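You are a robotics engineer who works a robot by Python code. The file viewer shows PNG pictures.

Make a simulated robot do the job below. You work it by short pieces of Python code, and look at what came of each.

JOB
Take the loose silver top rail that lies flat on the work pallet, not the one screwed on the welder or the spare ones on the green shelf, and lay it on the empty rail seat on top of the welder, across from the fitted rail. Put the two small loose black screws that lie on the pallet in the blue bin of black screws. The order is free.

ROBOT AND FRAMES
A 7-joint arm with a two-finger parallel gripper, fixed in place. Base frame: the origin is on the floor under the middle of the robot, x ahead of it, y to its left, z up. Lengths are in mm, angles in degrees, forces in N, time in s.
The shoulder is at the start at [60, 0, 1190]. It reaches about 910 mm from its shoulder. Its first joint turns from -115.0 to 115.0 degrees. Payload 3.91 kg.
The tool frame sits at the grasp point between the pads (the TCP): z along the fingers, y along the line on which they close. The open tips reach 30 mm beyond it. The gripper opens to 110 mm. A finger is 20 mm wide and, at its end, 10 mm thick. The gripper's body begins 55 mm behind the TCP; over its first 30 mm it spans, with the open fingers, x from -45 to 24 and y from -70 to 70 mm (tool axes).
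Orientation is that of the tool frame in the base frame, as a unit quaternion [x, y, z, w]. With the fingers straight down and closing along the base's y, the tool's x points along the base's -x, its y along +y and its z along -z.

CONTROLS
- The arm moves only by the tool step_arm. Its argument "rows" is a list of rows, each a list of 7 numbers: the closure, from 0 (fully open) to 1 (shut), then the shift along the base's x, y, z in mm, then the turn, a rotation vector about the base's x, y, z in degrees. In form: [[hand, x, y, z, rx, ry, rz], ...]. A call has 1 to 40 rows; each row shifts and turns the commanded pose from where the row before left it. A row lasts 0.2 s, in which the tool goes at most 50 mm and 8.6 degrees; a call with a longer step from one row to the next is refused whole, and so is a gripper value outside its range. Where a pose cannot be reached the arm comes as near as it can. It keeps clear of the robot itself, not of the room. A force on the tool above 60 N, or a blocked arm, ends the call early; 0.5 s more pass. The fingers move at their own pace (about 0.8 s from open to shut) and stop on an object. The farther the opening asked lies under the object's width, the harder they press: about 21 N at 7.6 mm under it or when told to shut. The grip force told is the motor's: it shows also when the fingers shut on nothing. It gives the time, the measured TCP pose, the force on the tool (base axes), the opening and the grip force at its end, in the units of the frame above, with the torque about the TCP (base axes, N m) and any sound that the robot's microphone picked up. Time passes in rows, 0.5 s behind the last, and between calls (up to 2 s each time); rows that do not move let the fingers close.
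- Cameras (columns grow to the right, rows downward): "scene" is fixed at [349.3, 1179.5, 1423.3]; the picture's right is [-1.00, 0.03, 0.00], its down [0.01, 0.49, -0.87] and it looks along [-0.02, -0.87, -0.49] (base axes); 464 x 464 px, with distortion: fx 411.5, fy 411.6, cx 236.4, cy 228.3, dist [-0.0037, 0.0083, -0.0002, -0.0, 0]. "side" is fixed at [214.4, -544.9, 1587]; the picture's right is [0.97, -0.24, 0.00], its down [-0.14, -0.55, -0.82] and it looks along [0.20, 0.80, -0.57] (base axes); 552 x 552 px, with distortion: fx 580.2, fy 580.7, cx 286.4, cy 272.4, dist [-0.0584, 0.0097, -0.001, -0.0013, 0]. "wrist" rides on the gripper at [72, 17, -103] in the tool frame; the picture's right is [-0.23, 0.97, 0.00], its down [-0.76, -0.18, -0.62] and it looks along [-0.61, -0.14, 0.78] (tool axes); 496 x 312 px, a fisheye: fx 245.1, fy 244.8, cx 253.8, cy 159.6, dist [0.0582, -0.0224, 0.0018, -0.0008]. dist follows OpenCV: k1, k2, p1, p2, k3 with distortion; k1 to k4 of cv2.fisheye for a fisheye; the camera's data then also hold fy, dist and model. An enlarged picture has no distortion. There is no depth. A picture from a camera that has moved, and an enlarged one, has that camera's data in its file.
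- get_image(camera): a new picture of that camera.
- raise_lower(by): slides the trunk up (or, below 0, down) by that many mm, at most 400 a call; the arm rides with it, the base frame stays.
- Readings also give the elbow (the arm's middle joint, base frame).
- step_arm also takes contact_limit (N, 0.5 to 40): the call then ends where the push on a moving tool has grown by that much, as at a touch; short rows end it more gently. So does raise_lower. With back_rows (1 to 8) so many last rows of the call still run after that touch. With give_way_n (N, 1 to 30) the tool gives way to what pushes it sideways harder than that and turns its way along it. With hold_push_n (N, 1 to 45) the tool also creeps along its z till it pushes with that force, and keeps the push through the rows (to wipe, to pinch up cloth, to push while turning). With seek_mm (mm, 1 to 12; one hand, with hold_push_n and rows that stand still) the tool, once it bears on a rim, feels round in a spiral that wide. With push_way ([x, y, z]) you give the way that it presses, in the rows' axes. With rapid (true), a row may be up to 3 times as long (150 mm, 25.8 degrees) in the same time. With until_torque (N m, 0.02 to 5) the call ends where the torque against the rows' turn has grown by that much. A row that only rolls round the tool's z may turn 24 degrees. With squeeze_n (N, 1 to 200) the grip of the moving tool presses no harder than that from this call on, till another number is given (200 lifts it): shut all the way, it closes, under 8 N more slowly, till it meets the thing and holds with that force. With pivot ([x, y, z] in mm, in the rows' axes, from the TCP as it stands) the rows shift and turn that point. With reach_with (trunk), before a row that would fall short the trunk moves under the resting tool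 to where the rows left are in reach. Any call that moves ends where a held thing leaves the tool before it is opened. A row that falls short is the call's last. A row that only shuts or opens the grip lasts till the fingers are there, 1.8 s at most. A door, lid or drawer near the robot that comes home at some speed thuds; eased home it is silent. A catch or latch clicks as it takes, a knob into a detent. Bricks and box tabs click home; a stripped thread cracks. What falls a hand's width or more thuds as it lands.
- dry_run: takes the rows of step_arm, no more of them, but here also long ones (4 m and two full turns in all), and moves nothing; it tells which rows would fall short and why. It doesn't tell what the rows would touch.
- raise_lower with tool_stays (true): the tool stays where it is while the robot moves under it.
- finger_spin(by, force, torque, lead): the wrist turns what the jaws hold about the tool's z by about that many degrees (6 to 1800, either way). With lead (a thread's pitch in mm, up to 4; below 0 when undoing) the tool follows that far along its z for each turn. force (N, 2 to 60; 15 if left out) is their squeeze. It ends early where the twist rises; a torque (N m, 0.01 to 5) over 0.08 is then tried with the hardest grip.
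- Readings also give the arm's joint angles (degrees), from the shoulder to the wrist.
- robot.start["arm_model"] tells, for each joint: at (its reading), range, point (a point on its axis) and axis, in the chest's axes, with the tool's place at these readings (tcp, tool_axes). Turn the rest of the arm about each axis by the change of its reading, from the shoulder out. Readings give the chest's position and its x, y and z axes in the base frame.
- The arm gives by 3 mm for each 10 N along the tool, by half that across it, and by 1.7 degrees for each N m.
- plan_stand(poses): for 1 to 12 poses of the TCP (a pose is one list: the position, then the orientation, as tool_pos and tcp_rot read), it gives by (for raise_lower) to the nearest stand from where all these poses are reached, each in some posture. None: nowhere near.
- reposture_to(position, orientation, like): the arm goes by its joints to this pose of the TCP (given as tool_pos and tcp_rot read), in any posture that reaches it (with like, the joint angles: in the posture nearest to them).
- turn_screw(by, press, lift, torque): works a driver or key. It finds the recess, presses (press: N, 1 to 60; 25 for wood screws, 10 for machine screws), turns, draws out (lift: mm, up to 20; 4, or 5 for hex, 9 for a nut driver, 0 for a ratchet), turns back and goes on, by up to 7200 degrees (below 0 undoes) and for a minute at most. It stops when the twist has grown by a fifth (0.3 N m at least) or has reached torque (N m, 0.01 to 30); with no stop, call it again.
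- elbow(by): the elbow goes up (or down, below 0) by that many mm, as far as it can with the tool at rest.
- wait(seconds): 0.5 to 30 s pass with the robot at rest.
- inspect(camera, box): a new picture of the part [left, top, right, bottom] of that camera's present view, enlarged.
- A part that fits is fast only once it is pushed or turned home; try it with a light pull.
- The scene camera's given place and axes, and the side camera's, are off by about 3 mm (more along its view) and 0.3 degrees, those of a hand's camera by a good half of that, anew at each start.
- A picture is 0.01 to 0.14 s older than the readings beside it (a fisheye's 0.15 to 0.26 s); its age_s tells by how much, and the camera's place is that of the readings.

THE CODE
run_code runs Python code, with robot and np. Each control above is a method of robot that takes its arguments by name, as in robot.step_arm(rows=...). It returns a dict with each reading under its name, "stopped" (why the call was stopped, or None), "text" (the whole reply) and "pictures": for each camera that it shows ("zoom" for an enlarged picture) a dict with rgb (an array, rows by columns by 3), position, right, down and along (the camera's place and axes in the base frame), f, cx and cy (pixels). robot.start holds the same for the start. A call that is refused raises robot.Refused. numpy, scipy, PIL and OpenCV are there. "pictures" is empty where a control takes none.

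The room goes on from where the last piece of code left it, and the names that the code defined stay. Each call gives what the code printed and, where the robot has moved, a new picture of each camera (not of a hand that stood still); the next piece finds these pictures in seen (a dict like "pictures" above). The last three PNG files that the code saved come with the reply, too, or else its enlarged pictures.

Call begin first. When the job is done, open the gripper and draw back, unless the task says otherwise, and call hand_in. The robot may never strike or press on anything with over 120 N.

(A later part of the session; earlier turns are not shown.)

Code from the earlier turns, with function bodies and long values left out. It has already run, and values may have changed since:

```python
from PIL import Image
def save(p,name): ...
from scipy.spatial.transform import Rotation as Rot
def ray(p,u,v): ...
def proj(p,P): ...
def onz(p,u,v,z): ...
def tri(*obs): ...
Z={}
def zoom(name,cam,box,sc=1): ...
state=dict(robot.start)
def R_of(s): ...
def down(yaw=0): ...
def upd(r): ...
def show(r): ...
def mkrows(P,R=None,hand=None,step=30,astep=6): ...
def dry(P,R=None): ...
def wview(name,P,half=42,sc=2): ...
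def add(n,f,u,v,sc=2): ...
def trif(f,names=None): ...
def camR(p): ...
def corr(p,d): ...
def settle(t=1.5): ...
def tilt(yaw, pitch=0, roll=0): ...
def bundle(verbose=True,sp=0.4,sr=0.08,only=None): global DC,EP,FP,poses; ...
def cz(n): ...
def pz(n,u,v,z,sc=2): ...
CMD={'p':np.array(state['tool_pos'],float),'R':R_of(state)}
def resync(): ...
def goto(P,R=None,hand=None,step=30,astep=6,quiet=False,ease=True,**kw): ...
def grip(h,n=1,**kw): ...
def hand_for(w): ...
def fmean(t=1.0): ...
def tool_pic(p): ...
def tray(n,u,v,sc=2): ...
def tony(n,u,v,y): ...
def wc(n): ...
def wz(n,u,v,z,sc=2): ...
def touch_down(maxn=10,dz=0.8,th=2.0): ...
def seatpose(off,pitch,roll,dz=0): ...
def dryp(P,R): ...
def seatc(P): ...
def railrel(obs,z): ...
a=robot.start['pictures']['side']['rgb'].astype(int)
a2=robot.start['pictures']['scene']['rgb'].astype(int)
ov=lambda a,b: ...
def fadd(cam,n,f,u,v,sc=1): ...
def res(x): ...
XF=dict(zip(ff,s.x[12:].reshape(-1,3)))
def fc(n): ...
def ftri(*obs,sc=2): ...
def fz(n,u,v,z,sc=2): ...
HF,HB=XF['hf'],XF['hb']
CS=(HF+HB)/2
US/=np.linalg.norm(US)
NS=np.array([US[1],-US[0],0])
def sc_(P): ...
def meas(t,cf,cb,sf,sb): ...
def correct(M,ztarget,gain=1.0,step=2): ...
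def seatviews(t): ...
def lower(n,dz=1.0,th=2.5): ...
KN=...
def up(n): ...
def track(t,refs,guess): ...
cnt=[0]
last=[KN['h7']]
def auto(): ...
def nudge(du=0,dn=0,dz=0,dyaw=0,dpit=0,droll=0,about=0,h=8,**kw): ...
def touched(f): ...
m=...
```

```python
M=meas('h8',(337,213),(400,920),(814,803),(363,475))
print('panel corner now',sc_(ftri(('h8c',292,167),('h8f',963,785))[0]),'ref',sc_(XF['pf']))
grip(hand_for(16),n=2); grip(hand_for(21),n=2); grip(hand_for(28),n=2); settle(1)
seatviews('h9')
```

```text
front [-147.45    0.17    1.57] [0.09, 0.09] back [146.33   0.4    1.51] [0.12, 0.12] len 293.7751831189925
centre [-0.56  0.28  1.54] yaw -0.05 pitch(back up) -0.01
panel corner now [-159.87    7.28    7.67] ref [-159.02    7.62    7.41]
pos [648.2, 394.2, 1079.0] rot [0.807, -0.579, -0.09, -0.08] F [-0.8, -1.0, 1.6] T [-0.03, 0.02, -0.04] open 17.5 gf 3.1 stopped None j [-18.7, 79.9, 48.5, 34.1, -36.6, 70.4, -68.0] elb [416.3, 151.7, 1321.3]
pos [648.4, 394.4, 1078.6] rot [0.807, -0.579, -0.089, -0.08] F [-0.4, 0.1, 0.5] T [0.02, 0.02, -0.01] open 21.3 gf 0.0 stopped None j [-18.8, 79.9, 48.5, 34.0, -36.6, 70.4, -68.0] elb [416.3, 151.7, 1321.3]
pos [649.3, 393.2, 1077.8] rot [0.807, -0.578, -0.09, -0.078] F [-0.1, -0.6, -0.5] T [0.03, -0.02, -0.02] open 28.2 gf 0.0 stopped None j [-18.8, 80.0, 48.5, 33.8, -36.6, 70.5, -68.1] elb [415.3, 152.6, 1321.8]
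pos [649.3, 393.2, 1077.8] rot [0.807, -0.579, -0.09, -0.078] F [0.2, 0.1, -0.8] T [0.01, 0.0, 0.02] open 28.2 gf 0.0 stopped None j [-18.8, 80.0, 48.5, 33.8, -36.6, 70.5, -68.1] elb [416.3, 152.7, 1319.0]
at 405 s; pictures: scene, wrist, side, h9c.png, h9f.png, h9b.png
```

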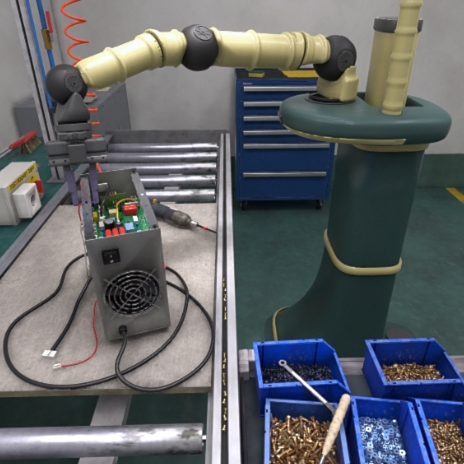

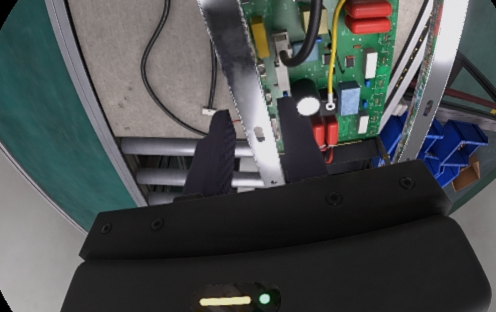

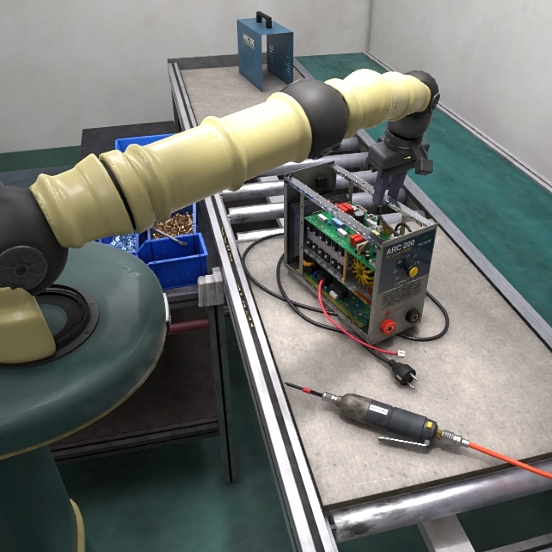

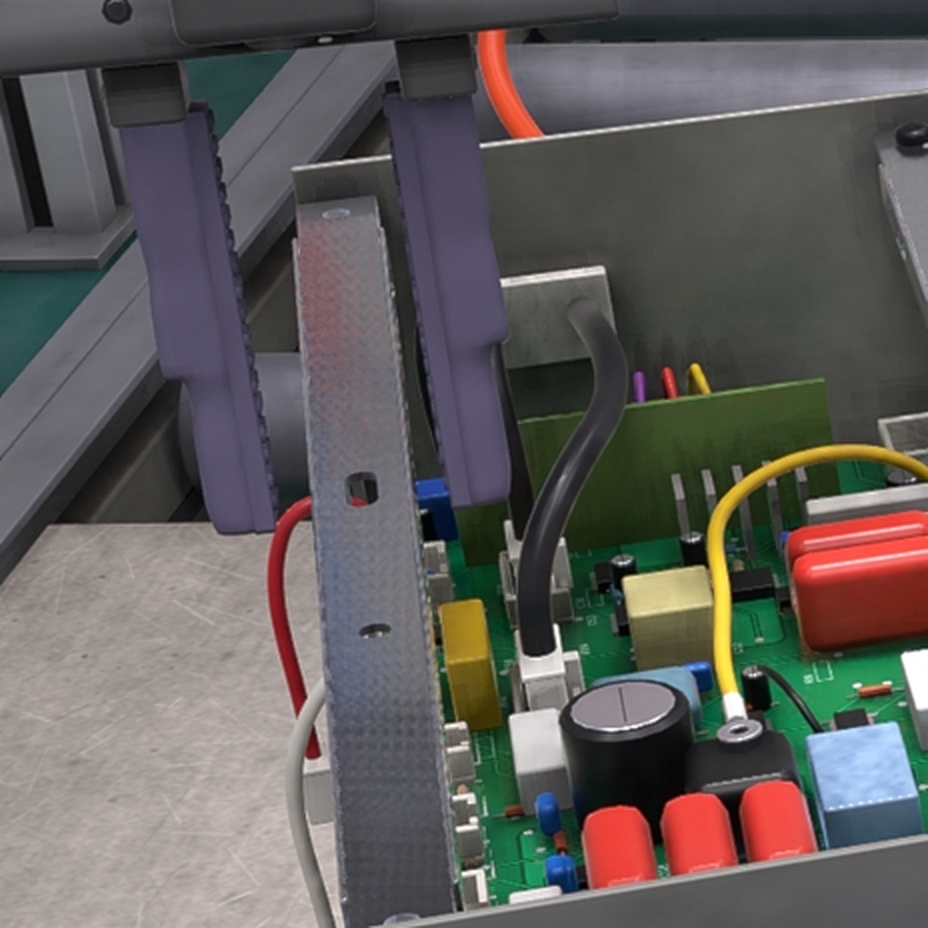

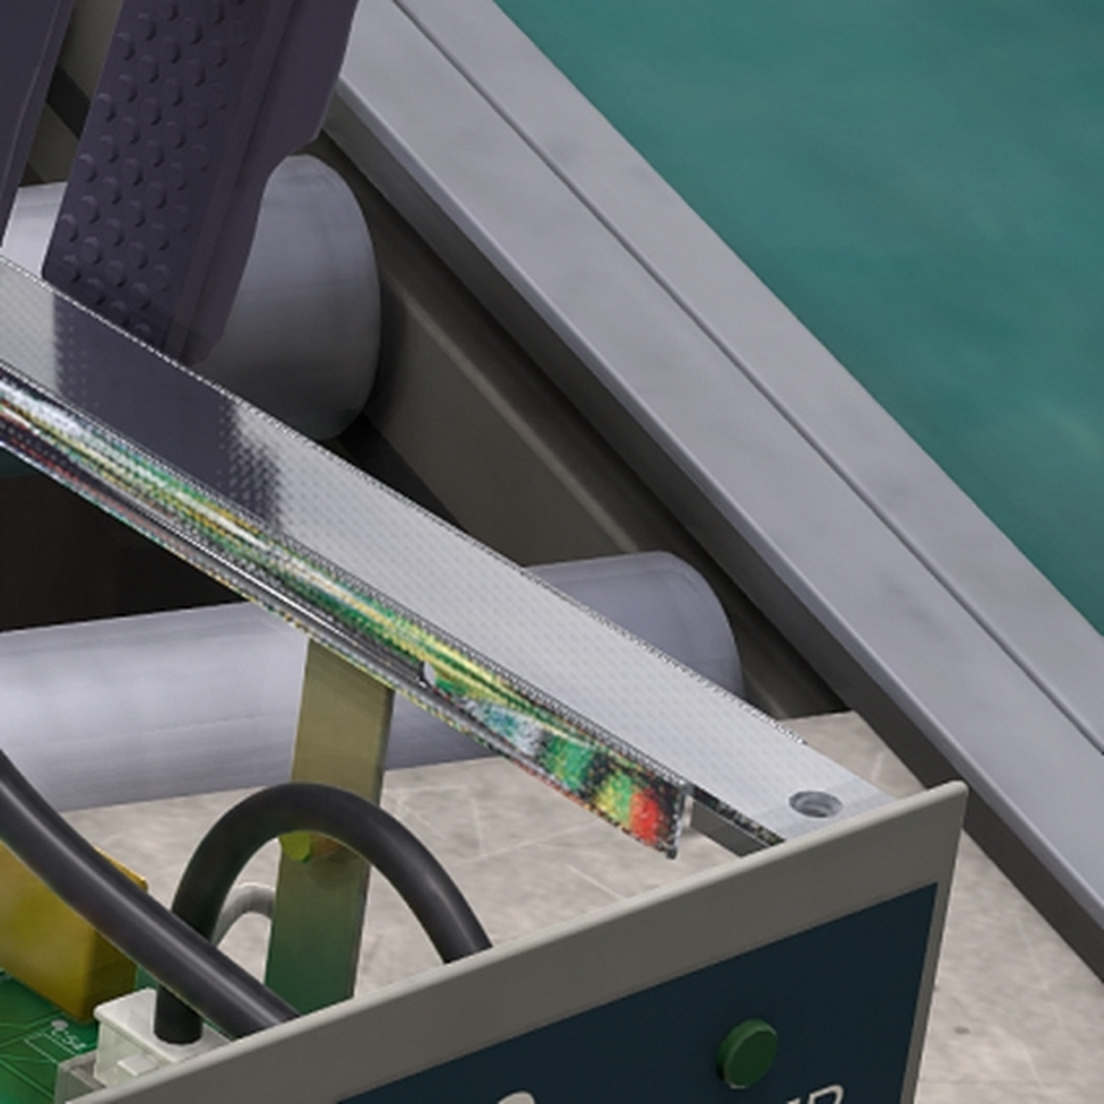

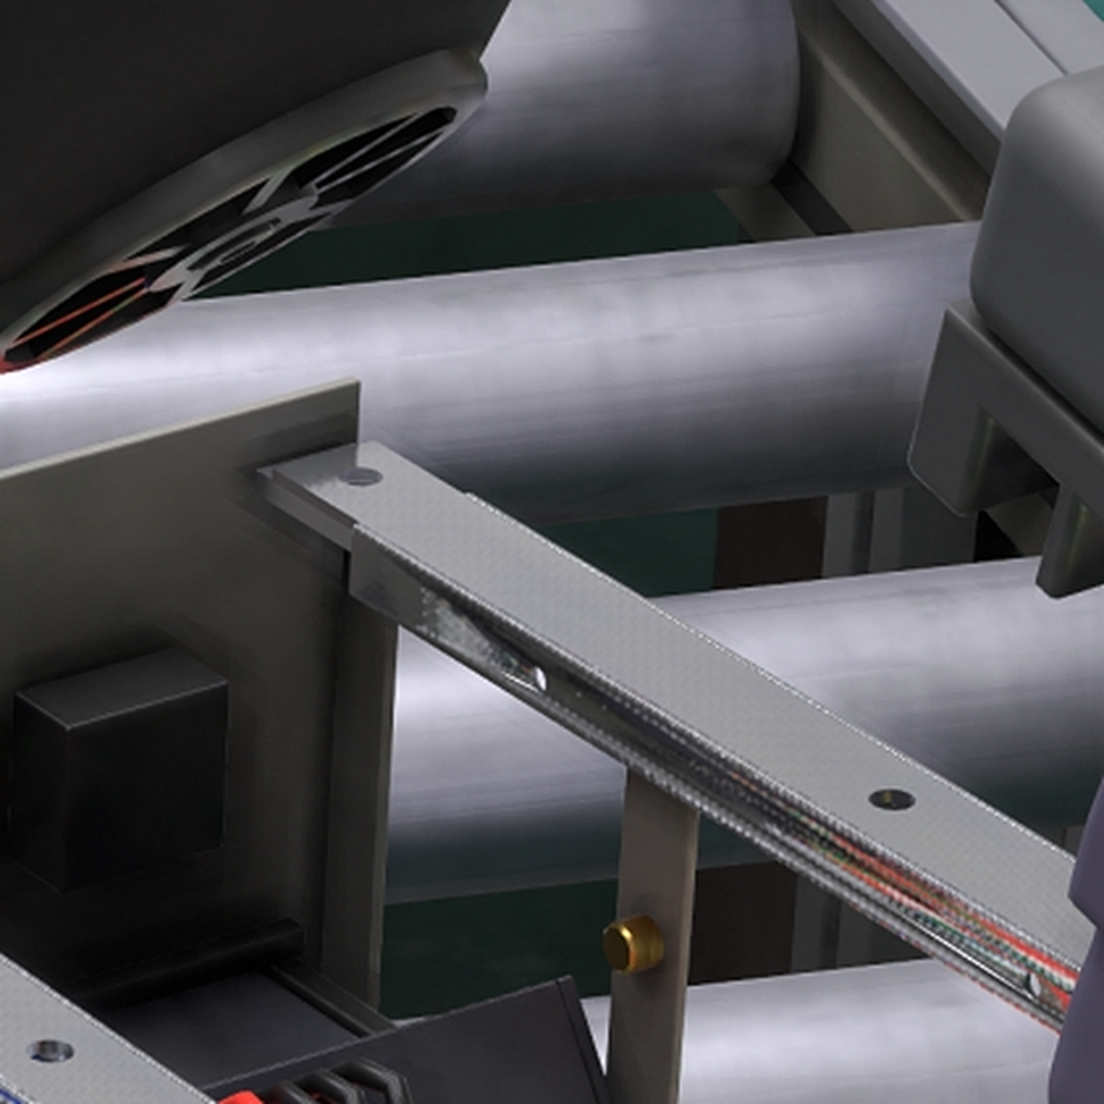

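```python
goto(CMD['p']+[0,0,20],step=2); goto(CMD['p']+[-3,-3,45],step=6)
goto([625,345,1160],tilt(90,-8),step=8,astep=3,hand=0.0,quiet=True)
goto([640,290,1150],down(18),step=10,astep=4); settle(1)
wview('e1',HF,42,2)
goto([545,485,1150],down(18),step=12); settle(1)
wview('e2',HB,42,2)
```

```text
pos [648.0, 393.0, 1097.7] rot [0.806, -0.579, -0.09, -0.08] F [-0.8, -0.3, 0.0] T [-0.01, -0.01, -0.01] open 28.2 gf 0.0 stopped None j [-18.6, 78.1, 48.5, 34.4, -36.1, 71.7, -67.6] elb [419.3, 150.9, 1334.9]
pos [646.6, 392.1, 1142.9] rot [0.806, -0.579, -0.09, -0.08] F [0.1, -0.6, 0.4] T [0.0, -0.01, -0.05] open 28.2 gf 0.0 stopped None j [-18.0, 75.1, 51.7, 34.2, -37.8, 75.9, -66.5] elb [412.8, 146.8, 1355.8]
pos [644.3, 288.2, 1146.7] rot [-0.158, 0.987, -0.003, -0.002] F [-1.2, -0.1, 0.4] T [0.06, 0.02, -0.02] open 110.0 gf 0.1 stopped None j [-14.9, 61.7, 28.8, 54.8, -27.2, 69.4, 21.8] elb [400.2, 105.0, 1432.2]
pos [644.0, 288.3, 1146.7] rot [-0.158, 0.987, -0.003, -0.002] F [-1.0, 0.1, -0.1] T [0.06, 0.02, -0.01] open 110.0 gf 0.1 stopped None j [-14.8, 61.7, 28.8, 54.8, -27.2, 69.4, 21.7] elb [400.2, 105.0, 1432.2]
pos [547.2, 484.3, 1148.6] rot [-0.158, 0.987, -0.003, -0.002] F [0.7, 0.5, 0.4] T [-0.03, 0.01, 0.02] open 110.0 gf 0.2 stopped None j [-37.7, 70.8, 28.9, 33.4, -27.7, 80.0, 35.3] elb [347.2, 247.4, 1377.5]
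pos [547.4, 484.1, 1148.7] rot [-0.158, 0.987, -0.003, -0.002] F [0.2, 0.3, 0.1] T [0.0, 0.01, 0.01] open 110.0 gf 0.1 stopped None j [-37.7, 70.8, 28.9, 33.4, -27.7, 80.0, 35.3] elb [347.2, 247.4, 1377.5]
at 424 s; pictures: scene, wrist, side, e1.png, e2.png
```

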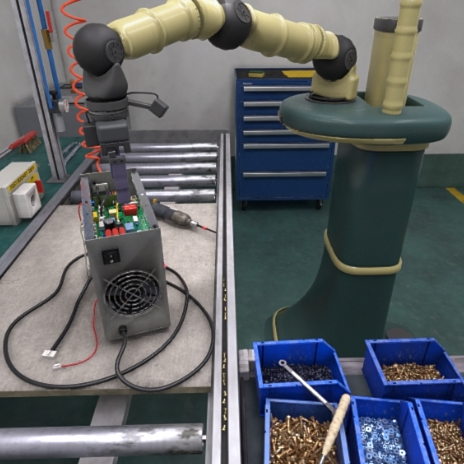

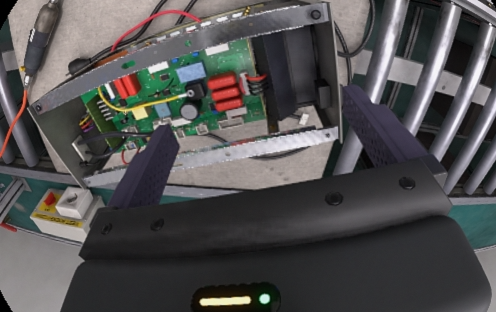

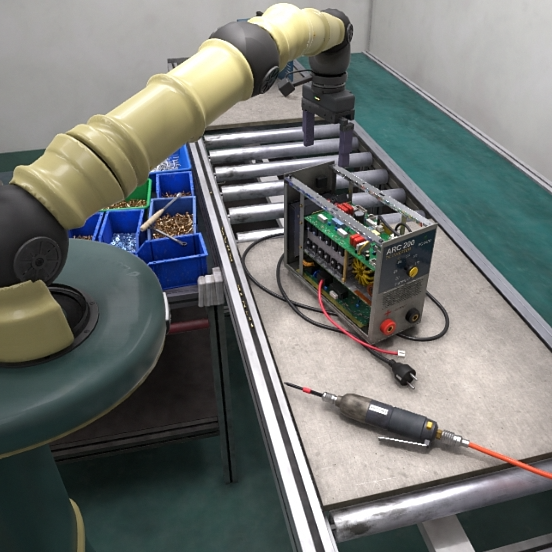

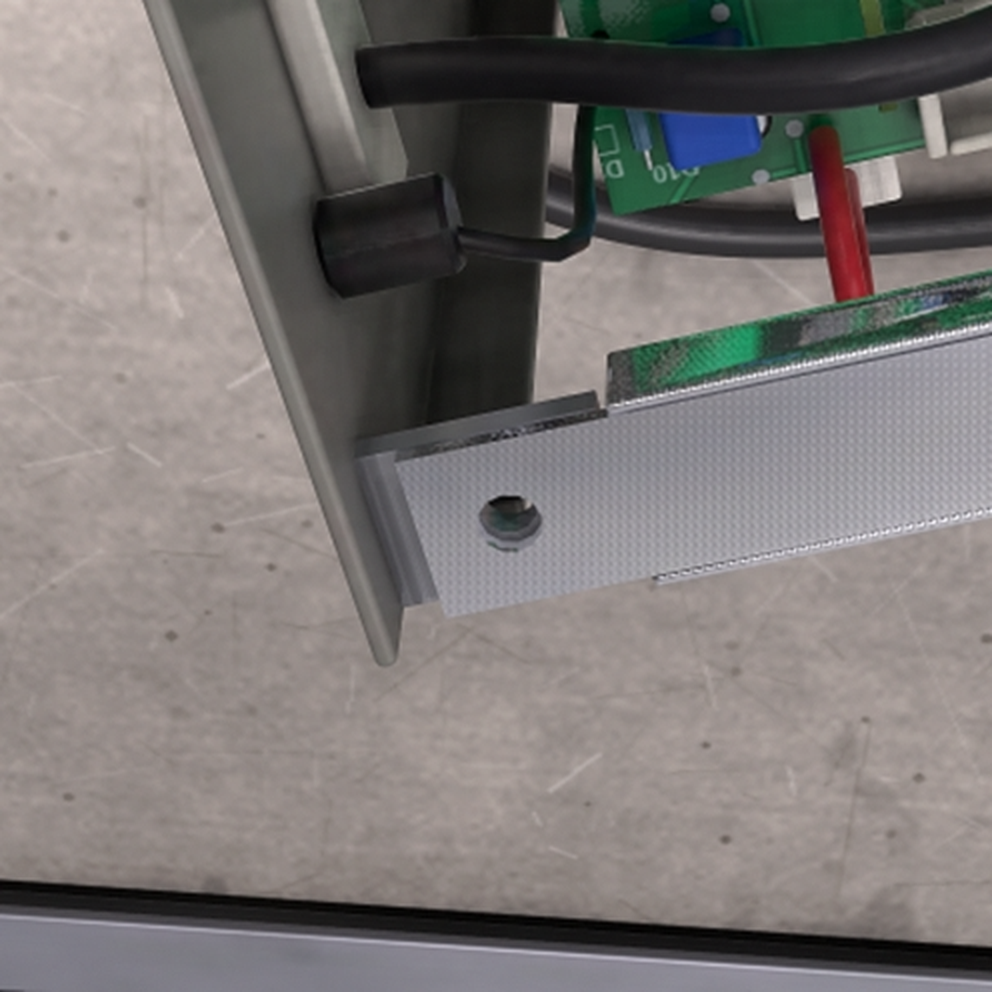

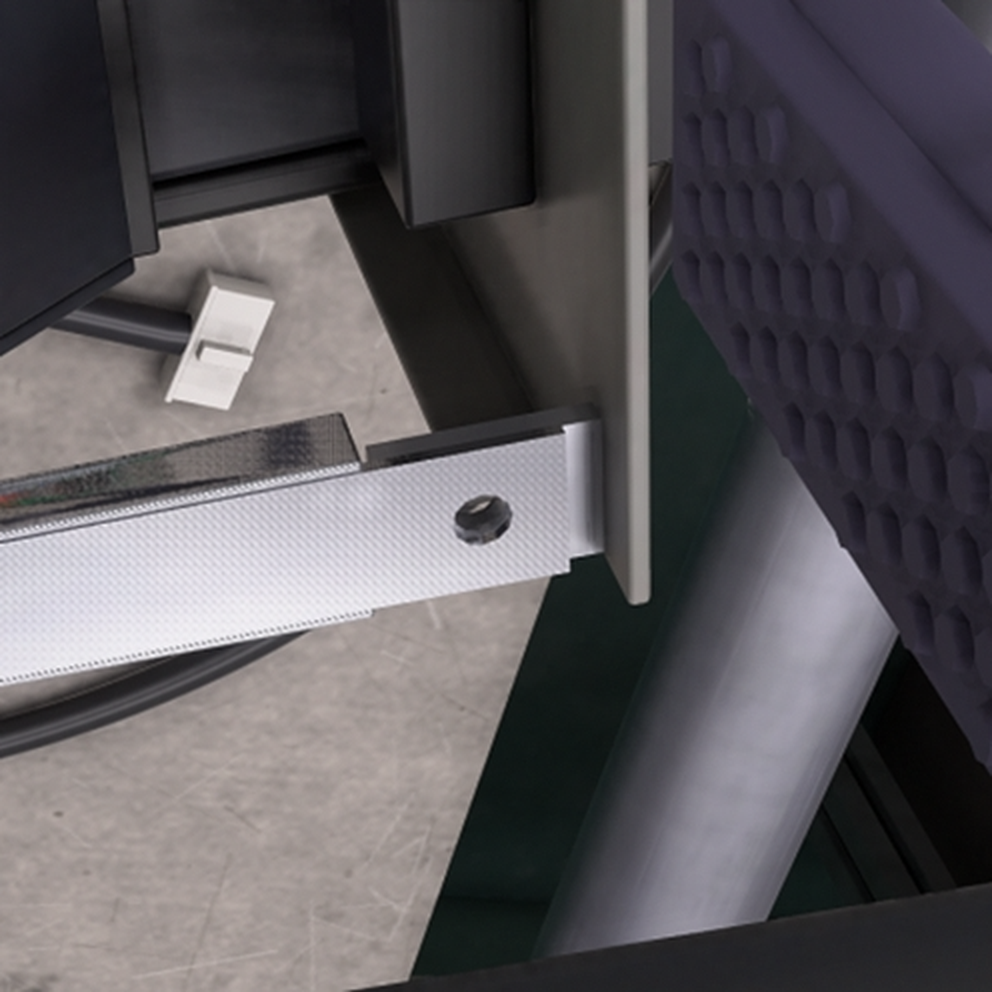

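```python
goto([500,420,1220],down(15),step=15,quiet=True)
goto([443,158,1330],down(0),step=20,quiet=True)
r=upd(robot.raise_lower(by=-85)); CMD['p'][2]-=85; settle(2)
b=robot.get_image(camera='side')['pictures']['side']['rgb'].astype(int); b2=robot.get_image(camera='scene')['pictures']['scene']['rgb'].astype(int)
Image.fromarray(ov(a,b)).resize((1104,1104),Image.LANCZOS).save('ov1.png')
Image.fromarray(ov(a2,b2)).resize((928,928),Image.LANCZOS).save('ov2.png')
zoom('fin','side',[270,150,450,330],2)
```

```text
pos [447.1, 159.0, 1243.2] rot [-0.001, 1.0, 0.0, -0.001] F [-0.7, 0.0, 1.0] T [0.03, 0.03, 0.03] open 110.0 gf 0.0 stopped None j [5.0, 15.4, 33.4, 104.8, -9.4, 62.6, 31.8] elb [197.1, 10.7, 1560.5]
at 435 s; pictures: scene, wrist, side, ov1.png, ov2.png, fin.png
```

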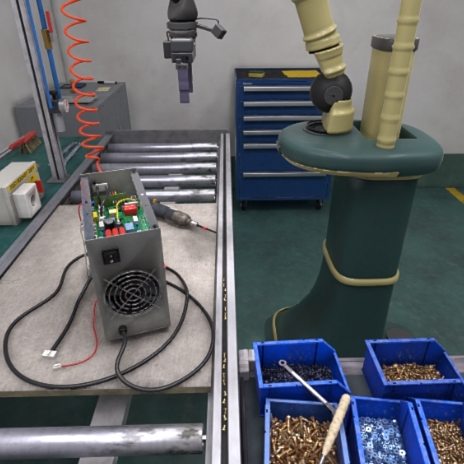

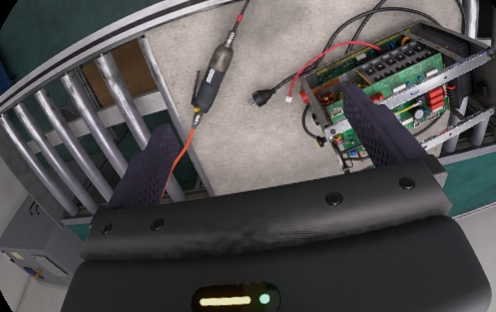

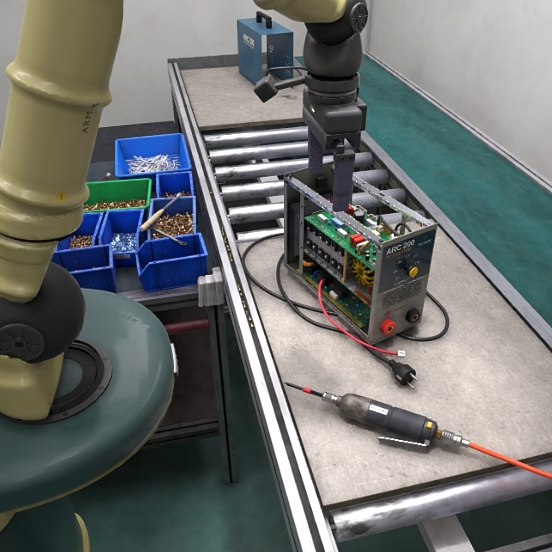

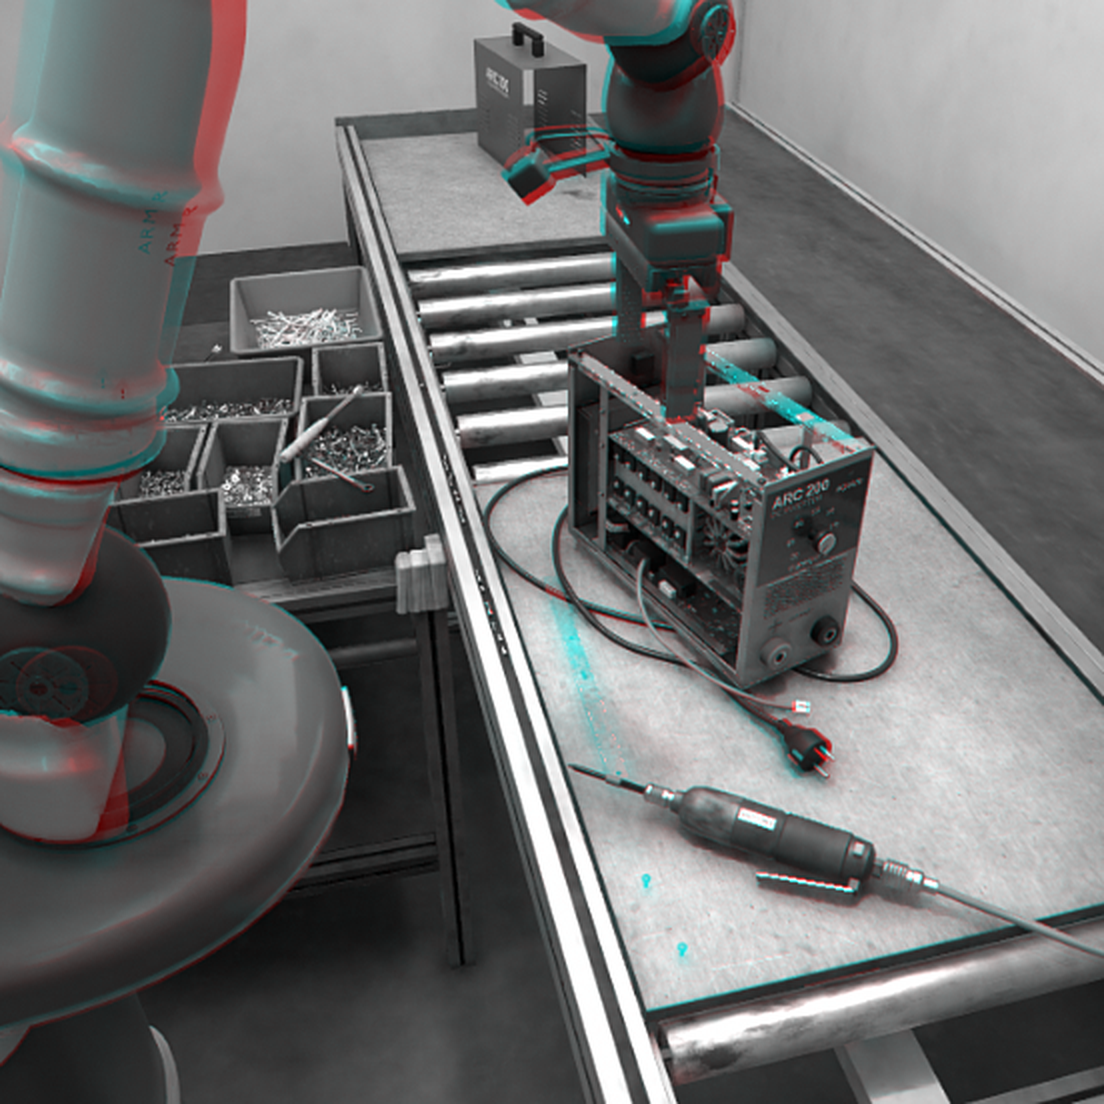

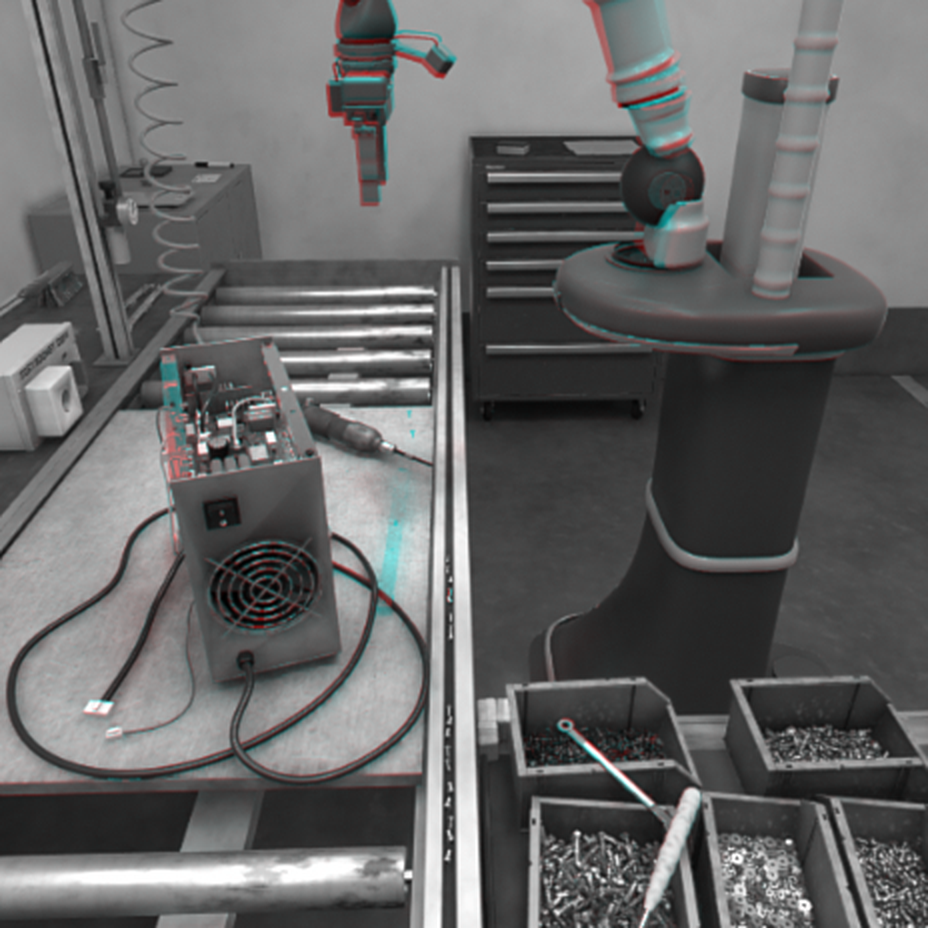

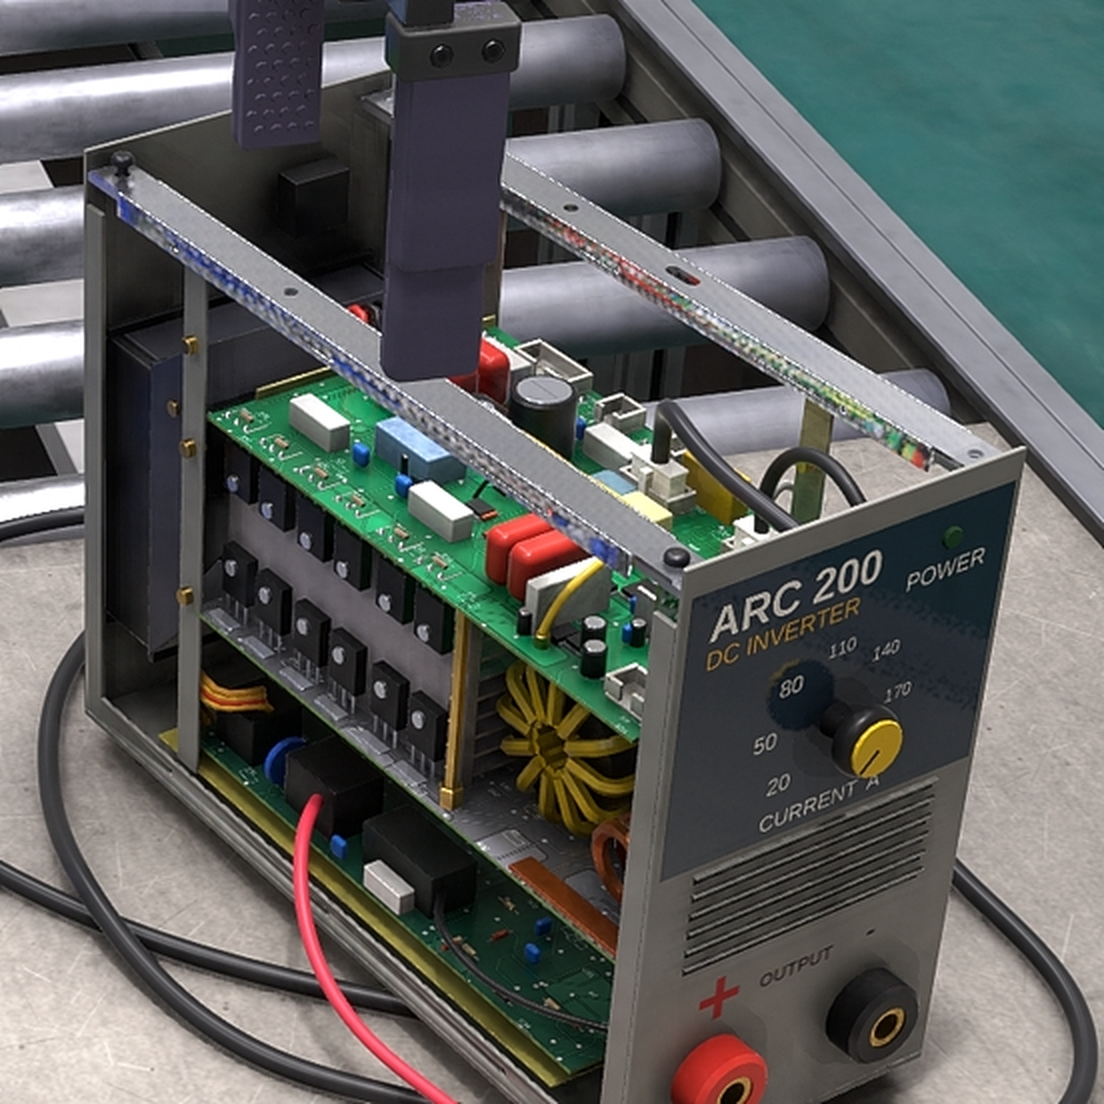

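Request:
hand_in()

```text
Handed in.
```

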